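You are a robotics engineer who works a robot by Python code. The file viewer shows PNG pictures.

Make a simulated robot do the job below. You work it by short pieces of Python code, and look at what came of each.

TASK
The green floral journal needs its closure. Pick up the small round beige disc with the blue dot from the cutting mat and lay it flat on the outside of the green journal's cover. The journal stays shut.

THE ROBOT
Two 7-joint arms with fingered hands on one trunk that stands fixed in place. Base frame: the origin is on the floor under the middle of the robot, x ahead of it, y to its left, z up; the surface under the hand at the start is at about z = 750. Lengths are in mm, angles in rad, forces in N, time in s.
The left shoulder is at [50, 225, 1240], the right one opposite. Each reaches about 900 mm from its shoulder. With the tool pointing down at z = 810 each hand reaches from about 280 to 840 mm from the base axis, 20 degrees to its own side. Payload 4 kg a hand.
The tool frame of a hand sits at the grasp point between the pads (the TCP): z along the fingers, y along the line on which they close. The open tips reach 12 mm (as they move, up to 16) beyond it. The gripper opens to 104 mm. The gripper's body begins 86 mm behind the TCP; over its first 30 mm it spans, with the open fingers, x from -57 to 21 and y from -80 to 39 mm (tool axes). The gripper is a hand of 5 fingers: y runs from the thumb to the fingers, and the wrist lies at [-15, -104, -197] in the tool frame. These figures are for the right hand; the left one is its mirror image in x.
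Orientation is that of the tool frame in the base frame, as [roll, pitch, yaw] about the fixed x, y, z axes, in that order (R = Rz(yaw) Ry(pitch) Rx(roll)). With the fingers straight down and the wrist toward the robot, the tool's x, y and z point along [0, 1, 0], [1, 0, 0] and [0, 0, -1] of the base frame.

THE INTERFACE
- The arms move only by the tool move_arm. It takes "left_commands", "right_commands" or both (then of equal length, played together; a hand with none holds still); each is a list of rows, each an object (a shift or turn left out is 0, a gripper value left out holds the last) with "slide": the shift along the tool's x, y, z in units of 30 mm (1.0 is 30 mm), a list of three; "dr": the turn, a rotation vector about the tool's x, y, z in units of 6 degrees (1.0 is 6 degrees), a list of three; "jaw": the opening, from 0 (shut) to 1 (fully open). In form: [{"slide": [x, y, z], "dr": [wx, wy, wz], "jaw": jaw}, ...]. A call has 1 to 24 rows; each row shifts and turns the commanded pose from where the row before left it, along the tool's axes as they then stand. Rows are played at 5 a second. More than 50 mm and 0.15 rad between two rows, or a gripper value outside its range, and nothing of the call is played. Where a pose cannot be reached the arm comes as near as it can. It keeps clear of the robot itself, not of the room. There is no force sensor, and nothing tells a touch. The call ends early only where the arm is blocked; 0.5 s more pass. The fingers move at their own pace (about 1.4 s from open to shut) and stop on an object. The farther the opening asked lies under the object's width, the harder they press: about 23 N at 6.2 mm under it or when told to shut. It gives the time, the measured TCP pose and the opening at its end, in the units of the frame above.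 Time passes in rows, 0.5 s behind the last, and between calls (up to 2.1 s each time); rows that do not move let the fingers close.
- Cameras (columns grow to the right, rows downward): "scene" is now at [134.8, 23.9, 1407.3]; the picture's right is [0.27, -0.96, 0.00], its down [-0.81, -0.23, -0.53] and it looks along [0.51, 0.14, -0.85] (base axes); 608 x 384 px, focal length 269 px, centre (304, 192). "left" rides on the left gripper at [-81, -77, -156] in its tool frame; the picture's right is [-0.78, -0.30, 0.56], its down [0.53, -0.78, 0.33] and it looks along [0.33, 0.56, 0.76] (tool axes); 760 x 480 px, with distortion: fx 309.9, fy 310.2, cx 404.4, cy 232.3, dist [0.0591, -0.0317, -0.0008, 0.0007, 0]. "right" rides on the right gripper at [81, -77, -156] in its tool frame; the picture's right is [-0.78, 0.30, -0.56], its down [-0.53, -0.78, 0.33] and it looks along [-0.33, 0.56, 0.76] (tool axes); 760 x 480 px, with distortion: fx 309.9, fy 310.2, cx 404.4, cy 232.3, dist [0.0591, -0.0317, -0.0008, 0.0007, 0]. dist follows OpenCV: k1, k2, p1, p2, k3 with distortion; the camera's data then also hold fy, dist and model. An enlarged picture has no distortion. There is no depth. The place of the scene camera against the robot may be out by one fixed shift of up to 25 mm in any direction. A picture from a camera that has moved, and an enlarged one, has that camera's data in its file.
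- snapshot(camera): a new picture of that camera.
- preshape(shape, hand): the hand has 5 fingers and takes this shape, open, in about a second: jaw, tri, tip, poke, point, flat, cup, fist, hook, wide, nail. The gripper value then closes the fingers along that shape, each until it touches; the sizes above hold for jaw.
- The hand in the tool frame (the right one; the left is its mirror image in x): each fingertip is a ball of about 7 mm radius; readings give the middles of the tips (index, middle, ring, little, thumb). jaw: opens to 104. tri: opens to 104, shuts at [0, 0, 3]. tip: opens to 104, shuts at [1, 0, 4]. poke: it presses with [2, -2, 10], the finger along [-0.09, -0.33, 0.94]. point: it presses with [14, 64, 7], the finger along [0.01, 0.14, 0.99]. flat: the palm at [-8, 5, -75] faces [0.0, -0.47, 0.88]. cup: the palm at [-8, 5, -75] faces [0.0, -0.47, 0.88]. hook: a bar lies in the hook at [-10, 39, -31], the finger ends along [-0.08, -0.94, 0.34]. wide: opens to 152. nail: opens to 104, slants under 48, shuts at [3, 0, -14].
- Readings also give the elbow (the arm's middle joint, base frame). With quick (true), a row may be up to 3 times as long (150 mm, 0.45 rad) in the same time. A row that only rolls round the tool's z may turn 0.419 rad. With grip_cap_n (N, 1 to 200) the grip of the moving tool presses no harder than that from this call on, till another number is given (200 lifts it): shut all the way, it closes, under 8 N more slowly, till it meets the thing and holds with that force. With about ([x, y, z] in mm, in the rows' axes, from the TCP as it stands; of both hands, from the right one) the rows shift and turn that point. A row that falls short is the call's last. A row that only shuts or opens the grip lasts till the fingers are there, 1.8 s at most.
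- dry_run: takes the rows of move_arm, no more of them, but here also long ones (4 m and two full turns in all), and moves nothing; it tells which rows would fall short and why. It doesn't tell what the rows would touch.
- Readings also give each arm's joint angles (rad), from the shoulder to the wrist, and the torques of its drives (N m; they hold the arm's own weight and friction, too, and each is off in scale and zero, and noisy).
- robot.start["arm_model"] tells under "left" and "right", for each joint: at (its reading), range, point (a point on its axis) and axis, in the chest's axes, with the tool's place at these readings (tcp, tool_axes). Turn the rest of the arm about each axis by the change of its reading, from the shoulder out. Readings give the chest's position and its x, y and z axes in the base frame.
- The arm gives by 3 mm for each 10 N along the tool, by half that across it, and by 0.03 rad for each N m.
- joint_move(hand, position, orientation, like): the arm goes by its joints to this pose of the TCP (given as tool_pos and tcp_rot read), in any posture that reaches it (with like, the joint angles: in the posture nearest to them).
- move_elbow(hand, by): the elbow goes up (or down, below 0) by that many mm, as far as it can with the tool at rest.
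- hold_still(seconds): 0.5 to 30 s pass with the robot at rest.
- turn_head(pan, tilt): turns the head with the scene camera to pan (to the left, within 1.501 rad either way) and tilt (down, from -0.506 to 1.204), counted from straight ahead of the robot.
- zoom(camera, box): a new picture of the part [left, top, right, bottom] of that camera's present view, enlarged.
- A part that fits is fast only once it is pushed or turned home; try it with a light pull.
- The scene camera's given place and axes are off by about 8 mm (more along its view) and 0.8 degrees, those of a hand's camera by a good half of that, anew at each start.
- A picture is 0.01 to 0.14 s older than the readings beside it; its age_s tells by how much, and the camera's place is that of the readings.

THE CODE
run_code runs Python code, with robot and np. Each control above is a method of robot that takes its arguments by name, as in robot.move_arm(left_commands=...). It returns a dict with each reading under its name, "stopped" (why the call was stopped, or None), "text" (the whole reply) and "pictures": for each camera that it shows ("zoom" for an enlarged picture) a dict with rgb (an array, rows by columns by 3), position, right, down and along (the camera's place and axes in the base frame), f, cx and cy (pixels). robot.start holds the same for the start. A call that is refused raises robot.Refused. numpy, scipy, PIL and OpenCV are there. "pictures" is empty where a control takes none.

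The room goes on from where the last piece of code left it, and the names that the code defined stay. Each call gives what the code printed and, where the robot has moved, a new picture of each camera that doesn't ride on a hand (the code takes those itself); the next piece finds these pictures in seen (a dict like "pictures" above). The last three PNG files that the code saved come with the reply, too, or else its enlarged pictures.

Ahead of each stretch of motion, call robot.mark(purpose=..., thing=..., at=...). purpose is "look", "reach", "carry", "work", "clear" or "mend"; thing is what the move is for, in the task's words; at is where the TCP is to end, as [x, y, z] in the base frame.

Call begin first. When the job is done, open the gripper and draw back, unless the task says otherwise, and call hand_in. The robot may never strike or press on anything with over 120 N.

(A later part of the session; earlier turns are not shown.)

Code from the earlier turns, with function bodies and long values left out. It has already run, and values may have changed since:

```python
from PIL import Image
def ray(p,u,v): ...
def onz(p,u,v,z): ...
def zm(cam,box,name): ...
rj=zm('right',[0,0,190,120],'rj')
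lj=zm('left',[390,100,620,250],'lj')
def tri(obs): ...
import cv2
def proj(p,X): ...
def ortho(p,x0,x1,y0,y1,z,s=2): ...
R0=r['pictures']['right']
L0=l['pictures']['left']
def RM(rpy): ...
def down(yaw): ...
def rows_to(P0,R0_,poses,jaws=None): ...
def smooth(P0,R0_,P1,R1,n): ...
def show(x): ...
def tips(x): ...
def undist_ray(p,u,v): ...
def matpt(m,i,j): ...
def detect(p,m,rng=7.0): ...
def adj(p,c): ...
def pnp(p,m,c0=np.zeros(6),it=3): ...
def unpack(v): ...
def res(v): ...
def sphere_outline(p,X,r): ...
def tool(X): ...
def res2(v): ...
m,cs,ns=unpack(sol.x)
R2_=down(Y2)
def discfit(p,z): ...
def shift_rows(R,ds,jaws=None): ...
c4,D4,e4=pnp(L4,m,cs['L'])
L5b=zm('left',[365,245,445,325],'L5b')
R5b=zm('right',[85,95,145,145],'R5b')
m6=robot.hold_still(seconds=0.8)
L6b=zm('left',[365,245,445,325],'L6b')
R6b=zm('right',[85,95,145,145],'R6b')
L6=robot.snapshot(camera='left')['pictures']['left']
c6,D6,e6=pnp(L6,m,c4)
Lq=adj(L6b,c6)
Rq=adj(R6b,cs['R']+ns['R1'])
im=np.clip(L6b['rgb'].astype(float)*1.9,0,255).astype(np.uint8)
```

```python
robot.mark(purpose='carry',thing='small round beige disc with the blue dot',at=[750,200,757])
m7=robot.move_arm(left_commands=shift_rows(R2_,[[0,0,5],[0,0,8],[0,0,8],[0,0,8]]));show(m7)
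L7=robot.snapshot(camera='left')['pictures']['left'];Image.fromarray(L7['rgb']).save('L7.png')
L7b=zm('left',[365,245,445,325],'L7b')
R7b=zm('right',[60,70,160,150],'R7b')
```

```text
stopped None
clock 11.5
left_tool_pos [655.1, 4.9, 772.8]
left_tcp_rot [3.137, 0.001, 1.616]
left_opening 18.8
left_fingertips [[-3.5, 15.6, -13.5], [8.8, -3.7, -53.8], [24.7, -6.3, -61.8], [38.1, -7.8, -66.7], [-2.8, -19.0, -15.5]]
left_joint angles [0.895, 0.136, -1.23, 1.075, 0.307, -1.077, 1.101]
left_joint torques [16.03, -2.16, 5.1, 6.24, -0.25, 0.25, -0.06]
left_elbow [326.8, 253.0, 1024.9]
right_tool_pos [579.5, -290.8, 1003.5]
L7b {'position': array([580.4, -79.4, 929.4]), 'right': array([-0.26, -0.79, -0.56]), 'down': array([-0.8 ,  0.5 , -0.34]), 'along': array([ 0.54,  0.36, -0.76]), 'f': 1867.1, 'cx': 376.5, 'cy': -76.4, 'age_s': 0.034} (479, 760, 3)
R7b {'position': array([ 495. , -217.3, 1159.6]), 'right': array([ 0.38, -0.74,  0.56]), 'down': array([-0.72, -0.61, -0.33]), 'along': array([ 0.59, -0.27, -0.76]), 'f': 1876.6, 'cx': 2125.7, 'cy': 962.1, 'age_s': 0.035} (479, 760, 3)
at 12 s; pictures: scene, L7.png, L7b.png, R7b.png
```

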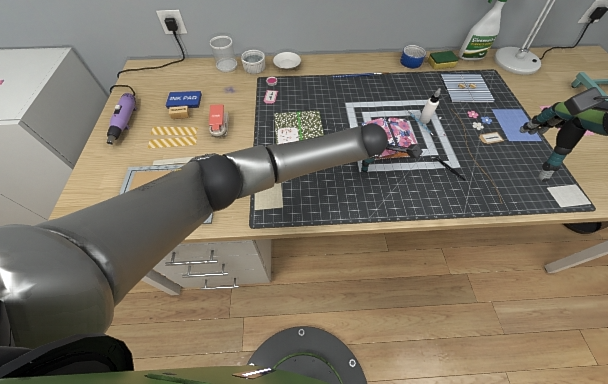

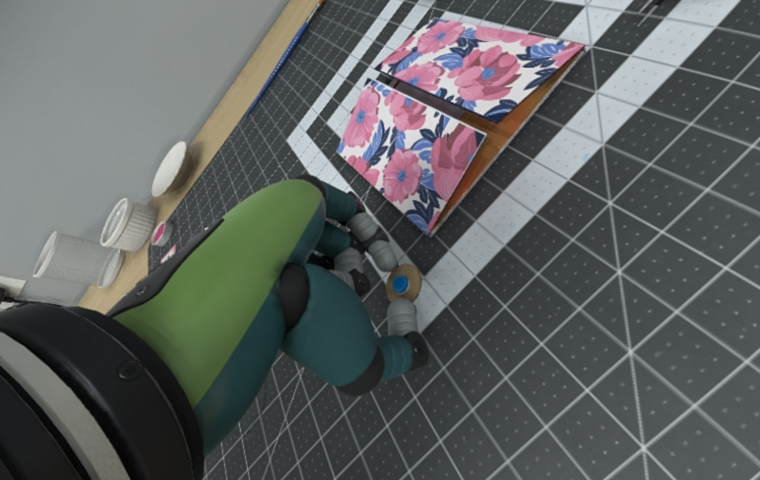

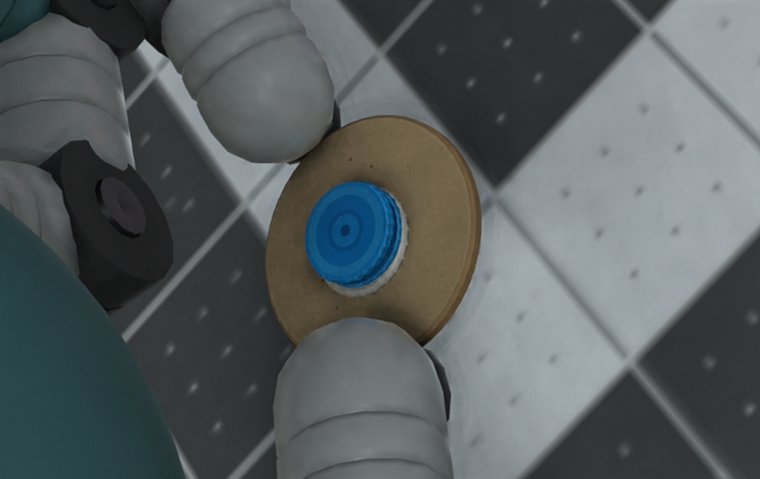

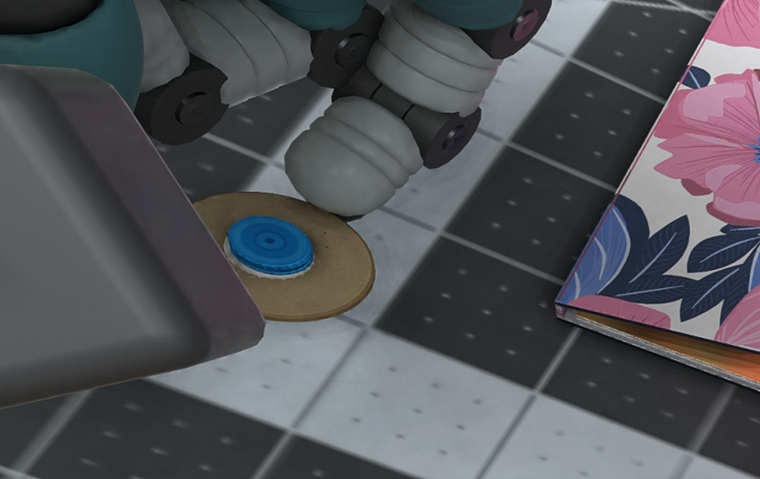

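```python
Pm=np.array(m7['left_tool_pos']);tg=np.array([750.0,208.0,768.0])
n=12;poses=[]
for i in range(1,n+1):
    t=i/n;s=min(1,i/(n-1));s=3*s*s-2*s**3
    P=Pm+(tg-Pm)*s;P[2]=Pm[2]+(tg[2]-Pm[2])*t+22*np.sin(np.pi*t)
    poses.append((P,R2_))
rows=rows_to(Pm,R2_,poses)
d=robot.dry_run(left_commands=rows+shift_rows(R2_,[[0,0,-15]]));print(d['text'])
if d['text'].startswith('every row'):
    robot.mark(purpose='carry',thing='small round beige disc with the blue dot',at=[750,208,757])
    m8=robot.move_arm(left_commands=rows);show(m8)
    L8=robot.snapshot(camera='left')['pictures']['left'];Image.fromarray(L8['rgb']).save('L8.png')
    L8b=zm('left',[365,245,445,325],'L8b')
    L8a=zm('left',[300,170,560,400],'L8a')
```

```text
every row is in reach
left fingertips at the last pose, as now bent (base frame): [[765.0, 206.0, 766.0], [745.0, 216.0, 807.0], [742.0, 232.0, 815.0], [740.0, 244.0, 820.0], [730.0, 204.0, 768.0]]
stopped None
clock 14.3
left_tool_pos [749.2, 209.7, 767.9]
left_tcp_rot [3.138, 0.002, 1.617]
left_opening 18.8
left_fingertips [[-3.5, 15.6, -13.5], [8.8, -3.7, -53.8], [24.7, -6.3, -61.8], [38.1, -7.8, -66.7], [-2.8, -19.0, -15.5]]
left_joint angles [0.998, 0.291, -1.131, 0.679, 0.682, -0.719, 0.581]
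left_joint torques [17.69, -0.12, 3.75, 4.82, -0.15, 0.64, -0.03]
left_elbow [343.6, 307.0, 1061.9]
right_tool_pos [579.6, -290.8, 1003.5]
L8b {'position': array([674.3, 123.2, 923.9]), 'right': array([-0.26, -0.79, -0.56]), 'down': array([-0.8 ,  0.5 , -0.33]), 'along': array([ 0.54,  0.36, -0.76]), 'f': 1867.1, 'cx': 376.5, 'cy': -76.4, 'age_s': 0.034} (479, 760, 3)
L8a {'position': array([674.3, 123.2, 923.9]), 'right': array([-0.26, -0.79, -0.56]), 'down': array([-0.8 ,  0.5 , -0.33]), 'along': array([ 0.54,  0.36, -0.76]), 'f': 652.9, 'cx': 327.6, 'cy': 130.6, 'age_s': 0.034} (479, 760, 3)
at 14 s; pictures: scene, L8.png, L8b.png, L8a.png
```

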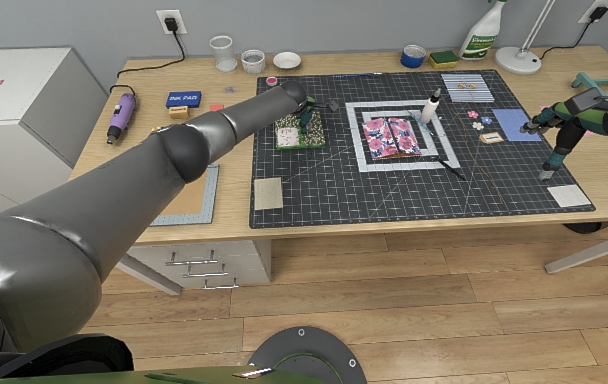

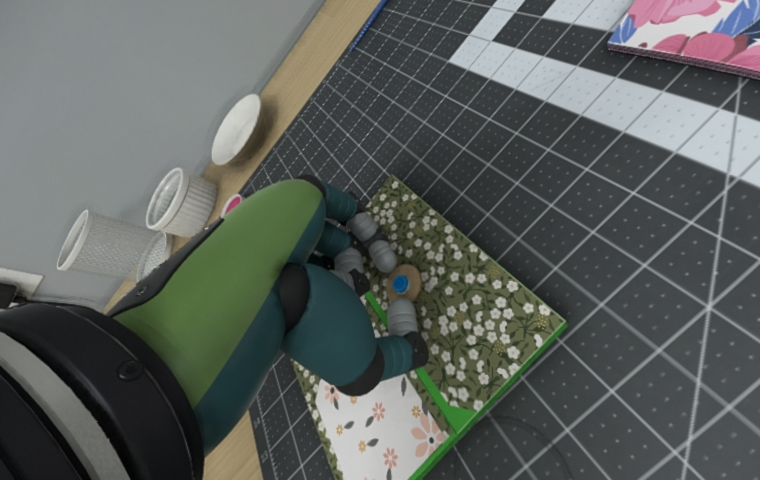

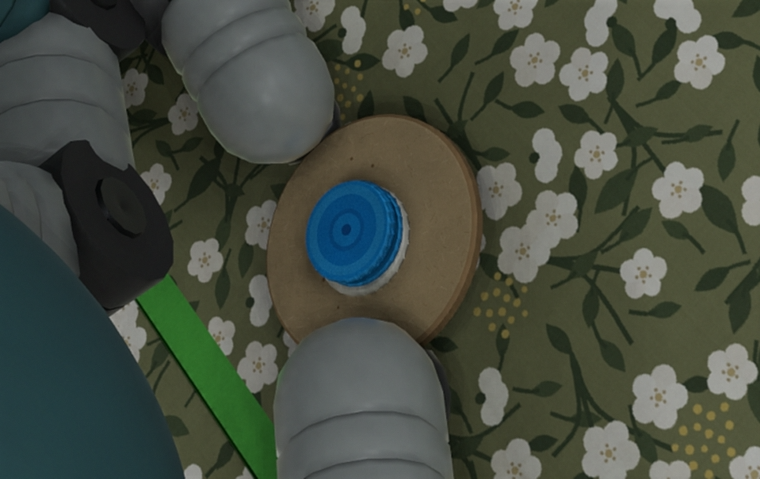

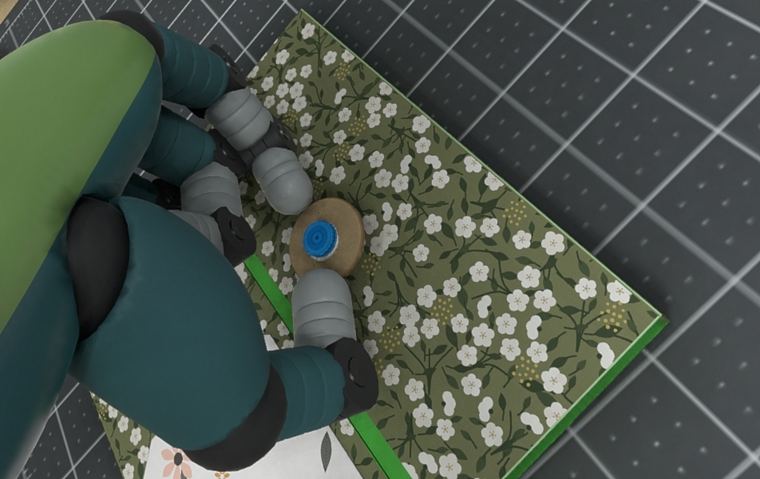

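```python
c8,D8,e8=pnp(L8,m,cs['L']);print(c8[:3],np.degrees(c8[3:]),len(D8),e8)
Lq=adj(L8a,c8);print(Lq['position'],adj(L8a,cs['L'])['position'])
cR0,_,_=pnp(R0,m,cs['R']);cL0,_,_=pnp(L0,m,cs['L'])
rjq=adj(rj,cR0);ljq=adj(lj,cL0)
def gray(a): return cv2.GaussianBlur(cv2.cvtColor(a,cv2.COLOR_RGB2GRAY).astype(np.float32),(0,0),1)
for (cx,cy) in [(745,180),(720,170),(780,190),(700,190),(810,205),(735,195),(750,205)]:
    out=[]
    for A,B in ((Lq,rjq),(Lq,ljq),(ljq,rjq)):
        sc=[];zs=np.arange(756,772,0.25)
        for z in zs:
            a=gray(ortho(A,cx-9,cx+9,cy-9,cy+9,z,3));b=gray(ortho(B,cx-9,cx+9,cy-9,cy+9,z,3))
            sc.append(np.corrcoef(a.ravel(),b.ravel())[0,1])
        k=np.nanargmax(sc);out.append((float(zs[k]),round(float(sc[k]),2)))
    print(cx,cy,out)
print(tri([(Lq,663,315),(rjq,395,407),(ljq,599,185)]),tri([(Lq,302,11),(rjq,604,119),(ljq,345,46)]))
```

```text
[-0.52  1.15 -3.42] [-0.38  0.2   0.04] 36 0.144785689341246
[671.66 122.96 926.41] [671.18 121.28 925.14]
745 180 [(764.5, 0.96), (764.75, 0.89), (764.75, 0.83)]
720 170 [(764.75, 0.97), (764.5, 0.93), (764.75, 0.86)]
780 190 [(764.25, 0.98), (764.75, 0.87), (764.5, 0.8)]
700 190 [(765.0, 0.96), (764.75, 0.94), (764.75, 0.88)]
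810 205 [(763.75, 0.99), (765.25, 0.83), (764.5, 0.77)]
735 195 [(764.5, 0.87), (764.75, 0.82), (764.75, 0.87)]
750 205 [(760.25, 0.27), (756.0, 0.14), (764.75, 0.83)]
(array([696.6, 136.4, 764.8]), [0.4, 0.7, 0.4]) (array([836.5, 193.6, 764.4]), [0.5, 0.6, 0.4])
at 14 s; pictures: none, as the robot has not moved
```

```python
robot.mark(purpose='carry',thing='small round beige disc with the blue dot',at=[749.3,209.5,758])
m9=robot.move_arm(left_commands=shift_rows(R2_,[[0,0,-4.5],[0,0,-3.2],[0,0,-1.8],[0,0,-0.9]]));show(m9)
L9b=zm('left',[365,245,445,325],'L9b')
L9=robot.snapshot(camera='left')['pictures']['left']
c9,D9,e9=pnp(L9,m,c8);print(adj(L9,c9)['position'],len(D9),e9)
```

```text
stopped None
clock 15.4
left_tool_pos [749.4, 210.1, 758.6]
left_tcp_rot [3.136, 0.002, 1.617]
left_opening 19.0
left_fingertips [[-2.5, 15.2, -13.5], [8.8, -3.7, -53.8], [24.7, -6.3, -61.8], [38.1, -7.8, -66.7], [-2.8, -19.0, -15.5]]
left_joint angles [0.995, 0.271, -1.129, 0.634, 0.684, -0.689, 0.565]
left_joint torques [16.98, -0.67, 3.92, 4.36, -0.01, 0.61, -0.09]
left_elbow [342.0, 300.4, 1062.1]
right_tool_pos [579.4, -290.8, 1003.5]
L9b {'position': array([675.7, 124. , 913.8]), 'right': array([-0.26, -0.79, -0.56]), 'down': array([-0.8 ,  0.5 , -0.33]), 'along': array([ 0.54,  0.36, -0.76]), 'f': 1867.1, 'cx': 376.5, 'cy': -76.4, 'age_s': 0.05} (479, 760, 3)
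[671.57 122.79 916.95] 35 0.12524558285233947
at 15 s; pictures: scene, L9b.png
```

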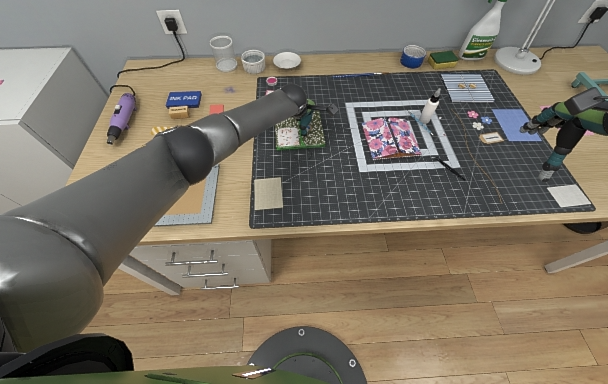

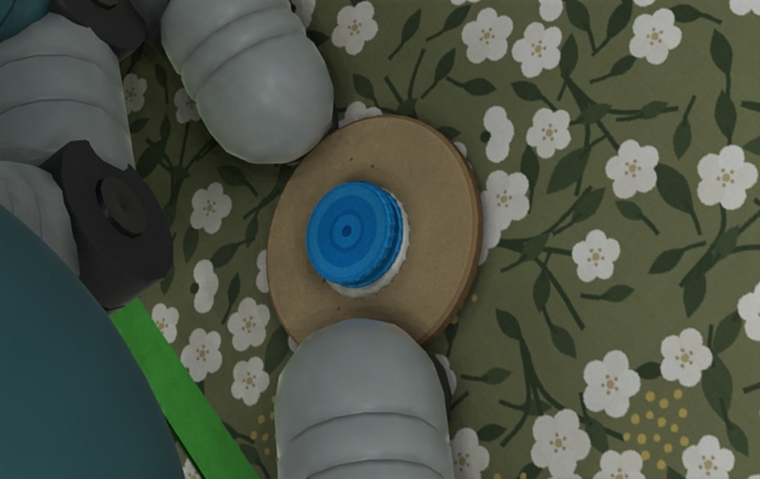

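```python
robot.mark(purpose='clear',thing='small round beige disc with the blue dot',at=[715,215,880])
m10=robot.move_arm(left_commands=shift_rows(R2_,[[0,0,-0.4],[0,0,0],[0,0,0]],[26/104,33/104,36/104]));show(m10)
L10b=zm('left',[355,235,455,335],'L10b')
```

```text
stopped None
clock 17.3
left_tool_pos [749.5, 209.9, 758.4]
left_tcp_rot [3.136, 0.002, 1.615]
left_opening 40.5
left_fingertips [[-1.3, 28.8, -14.5], [9.7, -4.0, -46.8], [25.6, -6.7, -55.6], [35.9, -8.0, -62.3], [-1.3, -26.7, -15.2]]
left_joint angles [0.993, 0.271, -1.129, 0.634, 0.682, -0.688, 0.567]
left_joint torques [16.91, 0.16, 3.21, 4.0, -0.04, 0.36, -0.05]
left_elbow [340.2, 301.1, 1058.6]
right_tool_pos [579.4, -290.8, 1003.5]
L10b {'position': array([675.6, 123.8, 913.5]), 'right': array([-0.26, -0.79, -0.56]), 'down': array([-0.8 ,  0.5 , -0.34]), 'along': array([ 0.54,  0.36, -0.76]), 'f': 1494.8, 'cx': 377.3, 'cy': -13.2, 'age_s': 0.049} (479, 760, 3)
at 17 s; pictures: scene, L10b.png
```

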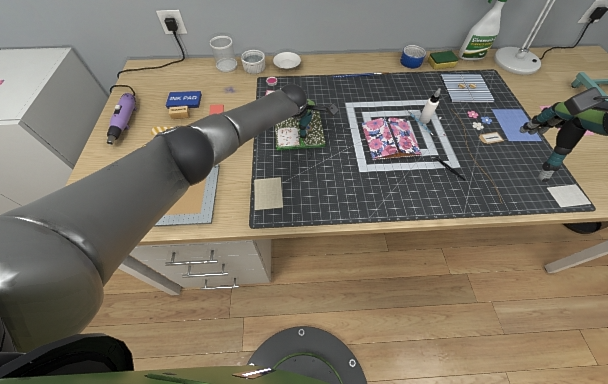

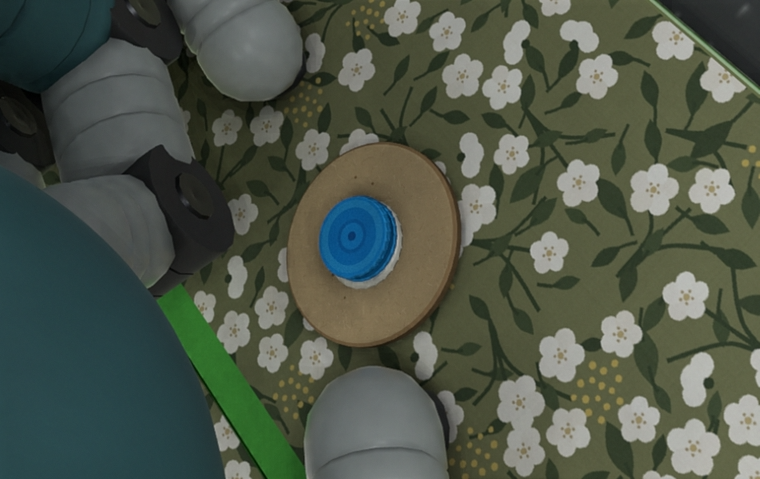

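```python
robot.mark(purpose='clear',thing='small round beige disc with the blue dot',at=[630,275,940])
ds=[[0,0,8],[0,0,16],[-4,2,24],[-14,8,30],[-24,13,32],[-28,16,28],[-26,14,22],[-17,9,15],[-6,3,6]]
m11=robot.move_arm(left_commands=shift_rows(R2_,ds,[None,None,None,0.6,0.85,1,1,1,1]));show(m11)
S11=zm('scene',[255,95,345,165],'S11')
L11=robot.snapshot(camera='left')['pictures']['left'];Image.fromarray(L11['rgb']).save('L11.png')
uv=proj(adj(L11,cs['L']),np.array([748,205,765.]));print(uv)
L11a=zm('left',[int(uv[0]-50),int(uv[1]-35),int(uv[0]+50),int(uv[1]+35)],'L11a')
```

```text
stopped None
clock 19.6
left_tool_pos [630.3, 273.2, 936.3]
left_tcp_rot [3.141, 0.001, 1.618]
left_opening 97.4
left_fingertips [[0.0, 59.3, 1.1], [9.7, -4.0, -46.8], [25.6, -6.7, -55.6], [35.9, -8.0, -62.3], [-0.3, -59.3, 1.6]]
left_joint angles [0.988, 0.852, -1.054, 1.653, 0.754, -1.182, 0.806]
left_joint torques [14.57, 2.1, 8.28, 3.31, -0.15, 0.6, -0.1]
left_elbow [257.8, 476.3, 1115.7]
right_tool_pos [579.5, -290.8, 1003.4]
S11 {'position': array([ 134.8,   24. , 1407.3]), 'right': array([ 0.27, -0.96,  0.  ]), 'down': array([-0.81, -0.23, -0.53]), 'along': array([ 0.51,  0.14, -0.85]), 'f': 1476.1, 'cx': 325.9, 'cy': 532.1, 'age_s': 0.037} (384, 608, 3)
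[503.78 198.75]
L11a {'position': array([ 556.6,  187.5, 1093.4]), 'right': array([-0.26, -0.79, -0.56]), 'down': array([-0.8 ,  0.5 , -0.33]), 'along': array([ 0.54,  0.36, -0.76]), 'f': 2134.2, 'cx': -291.9, 'cy': 474.0, 'age_s': 0.035} (479, 760, 3)
at 21 s; pictures: scene, S11.png, L11.png, L11a.png
```

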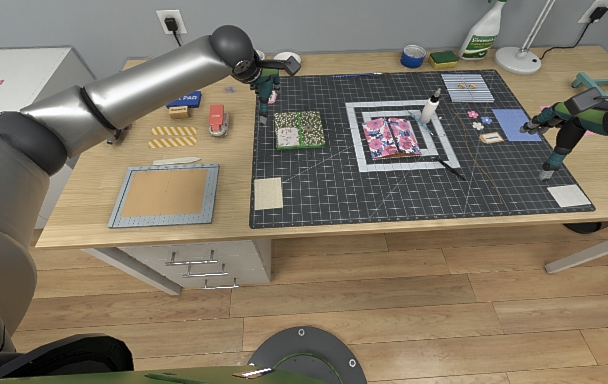

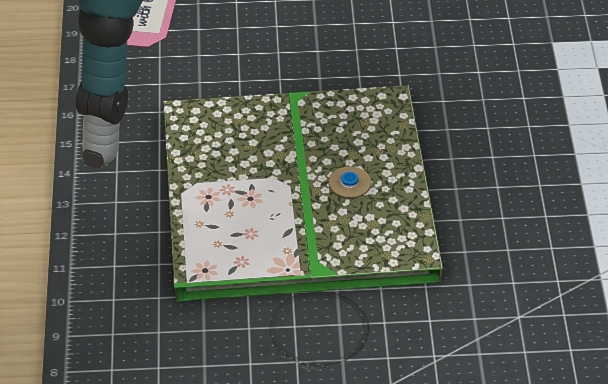

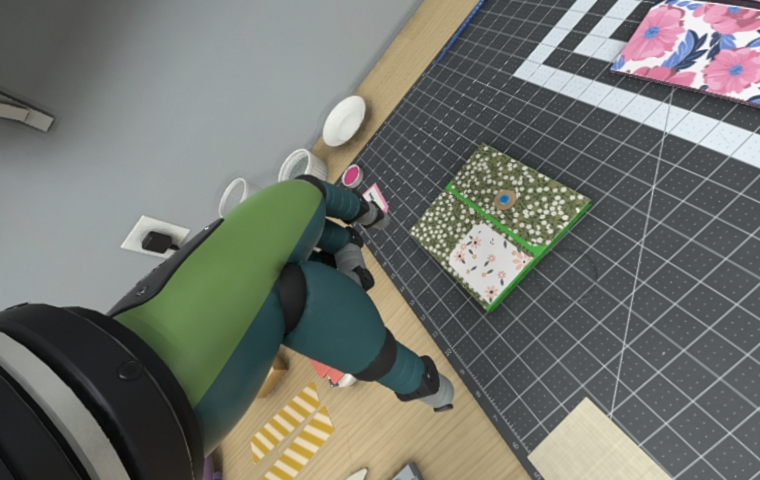

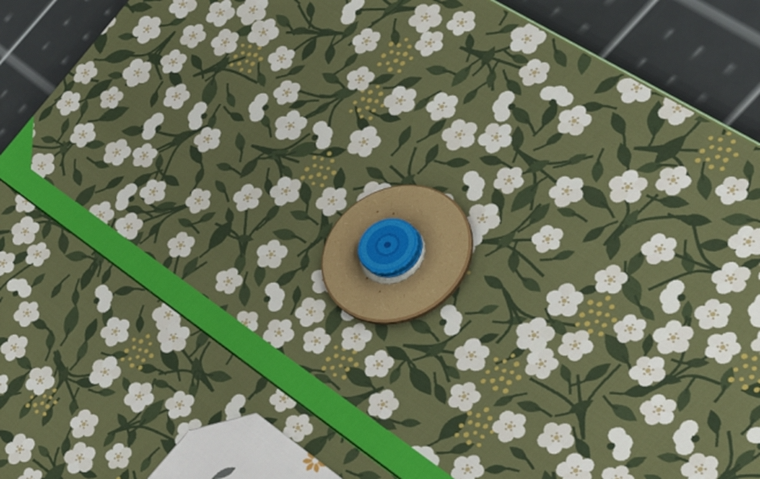

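Request:
hand_in()

```text
Handed in.
```

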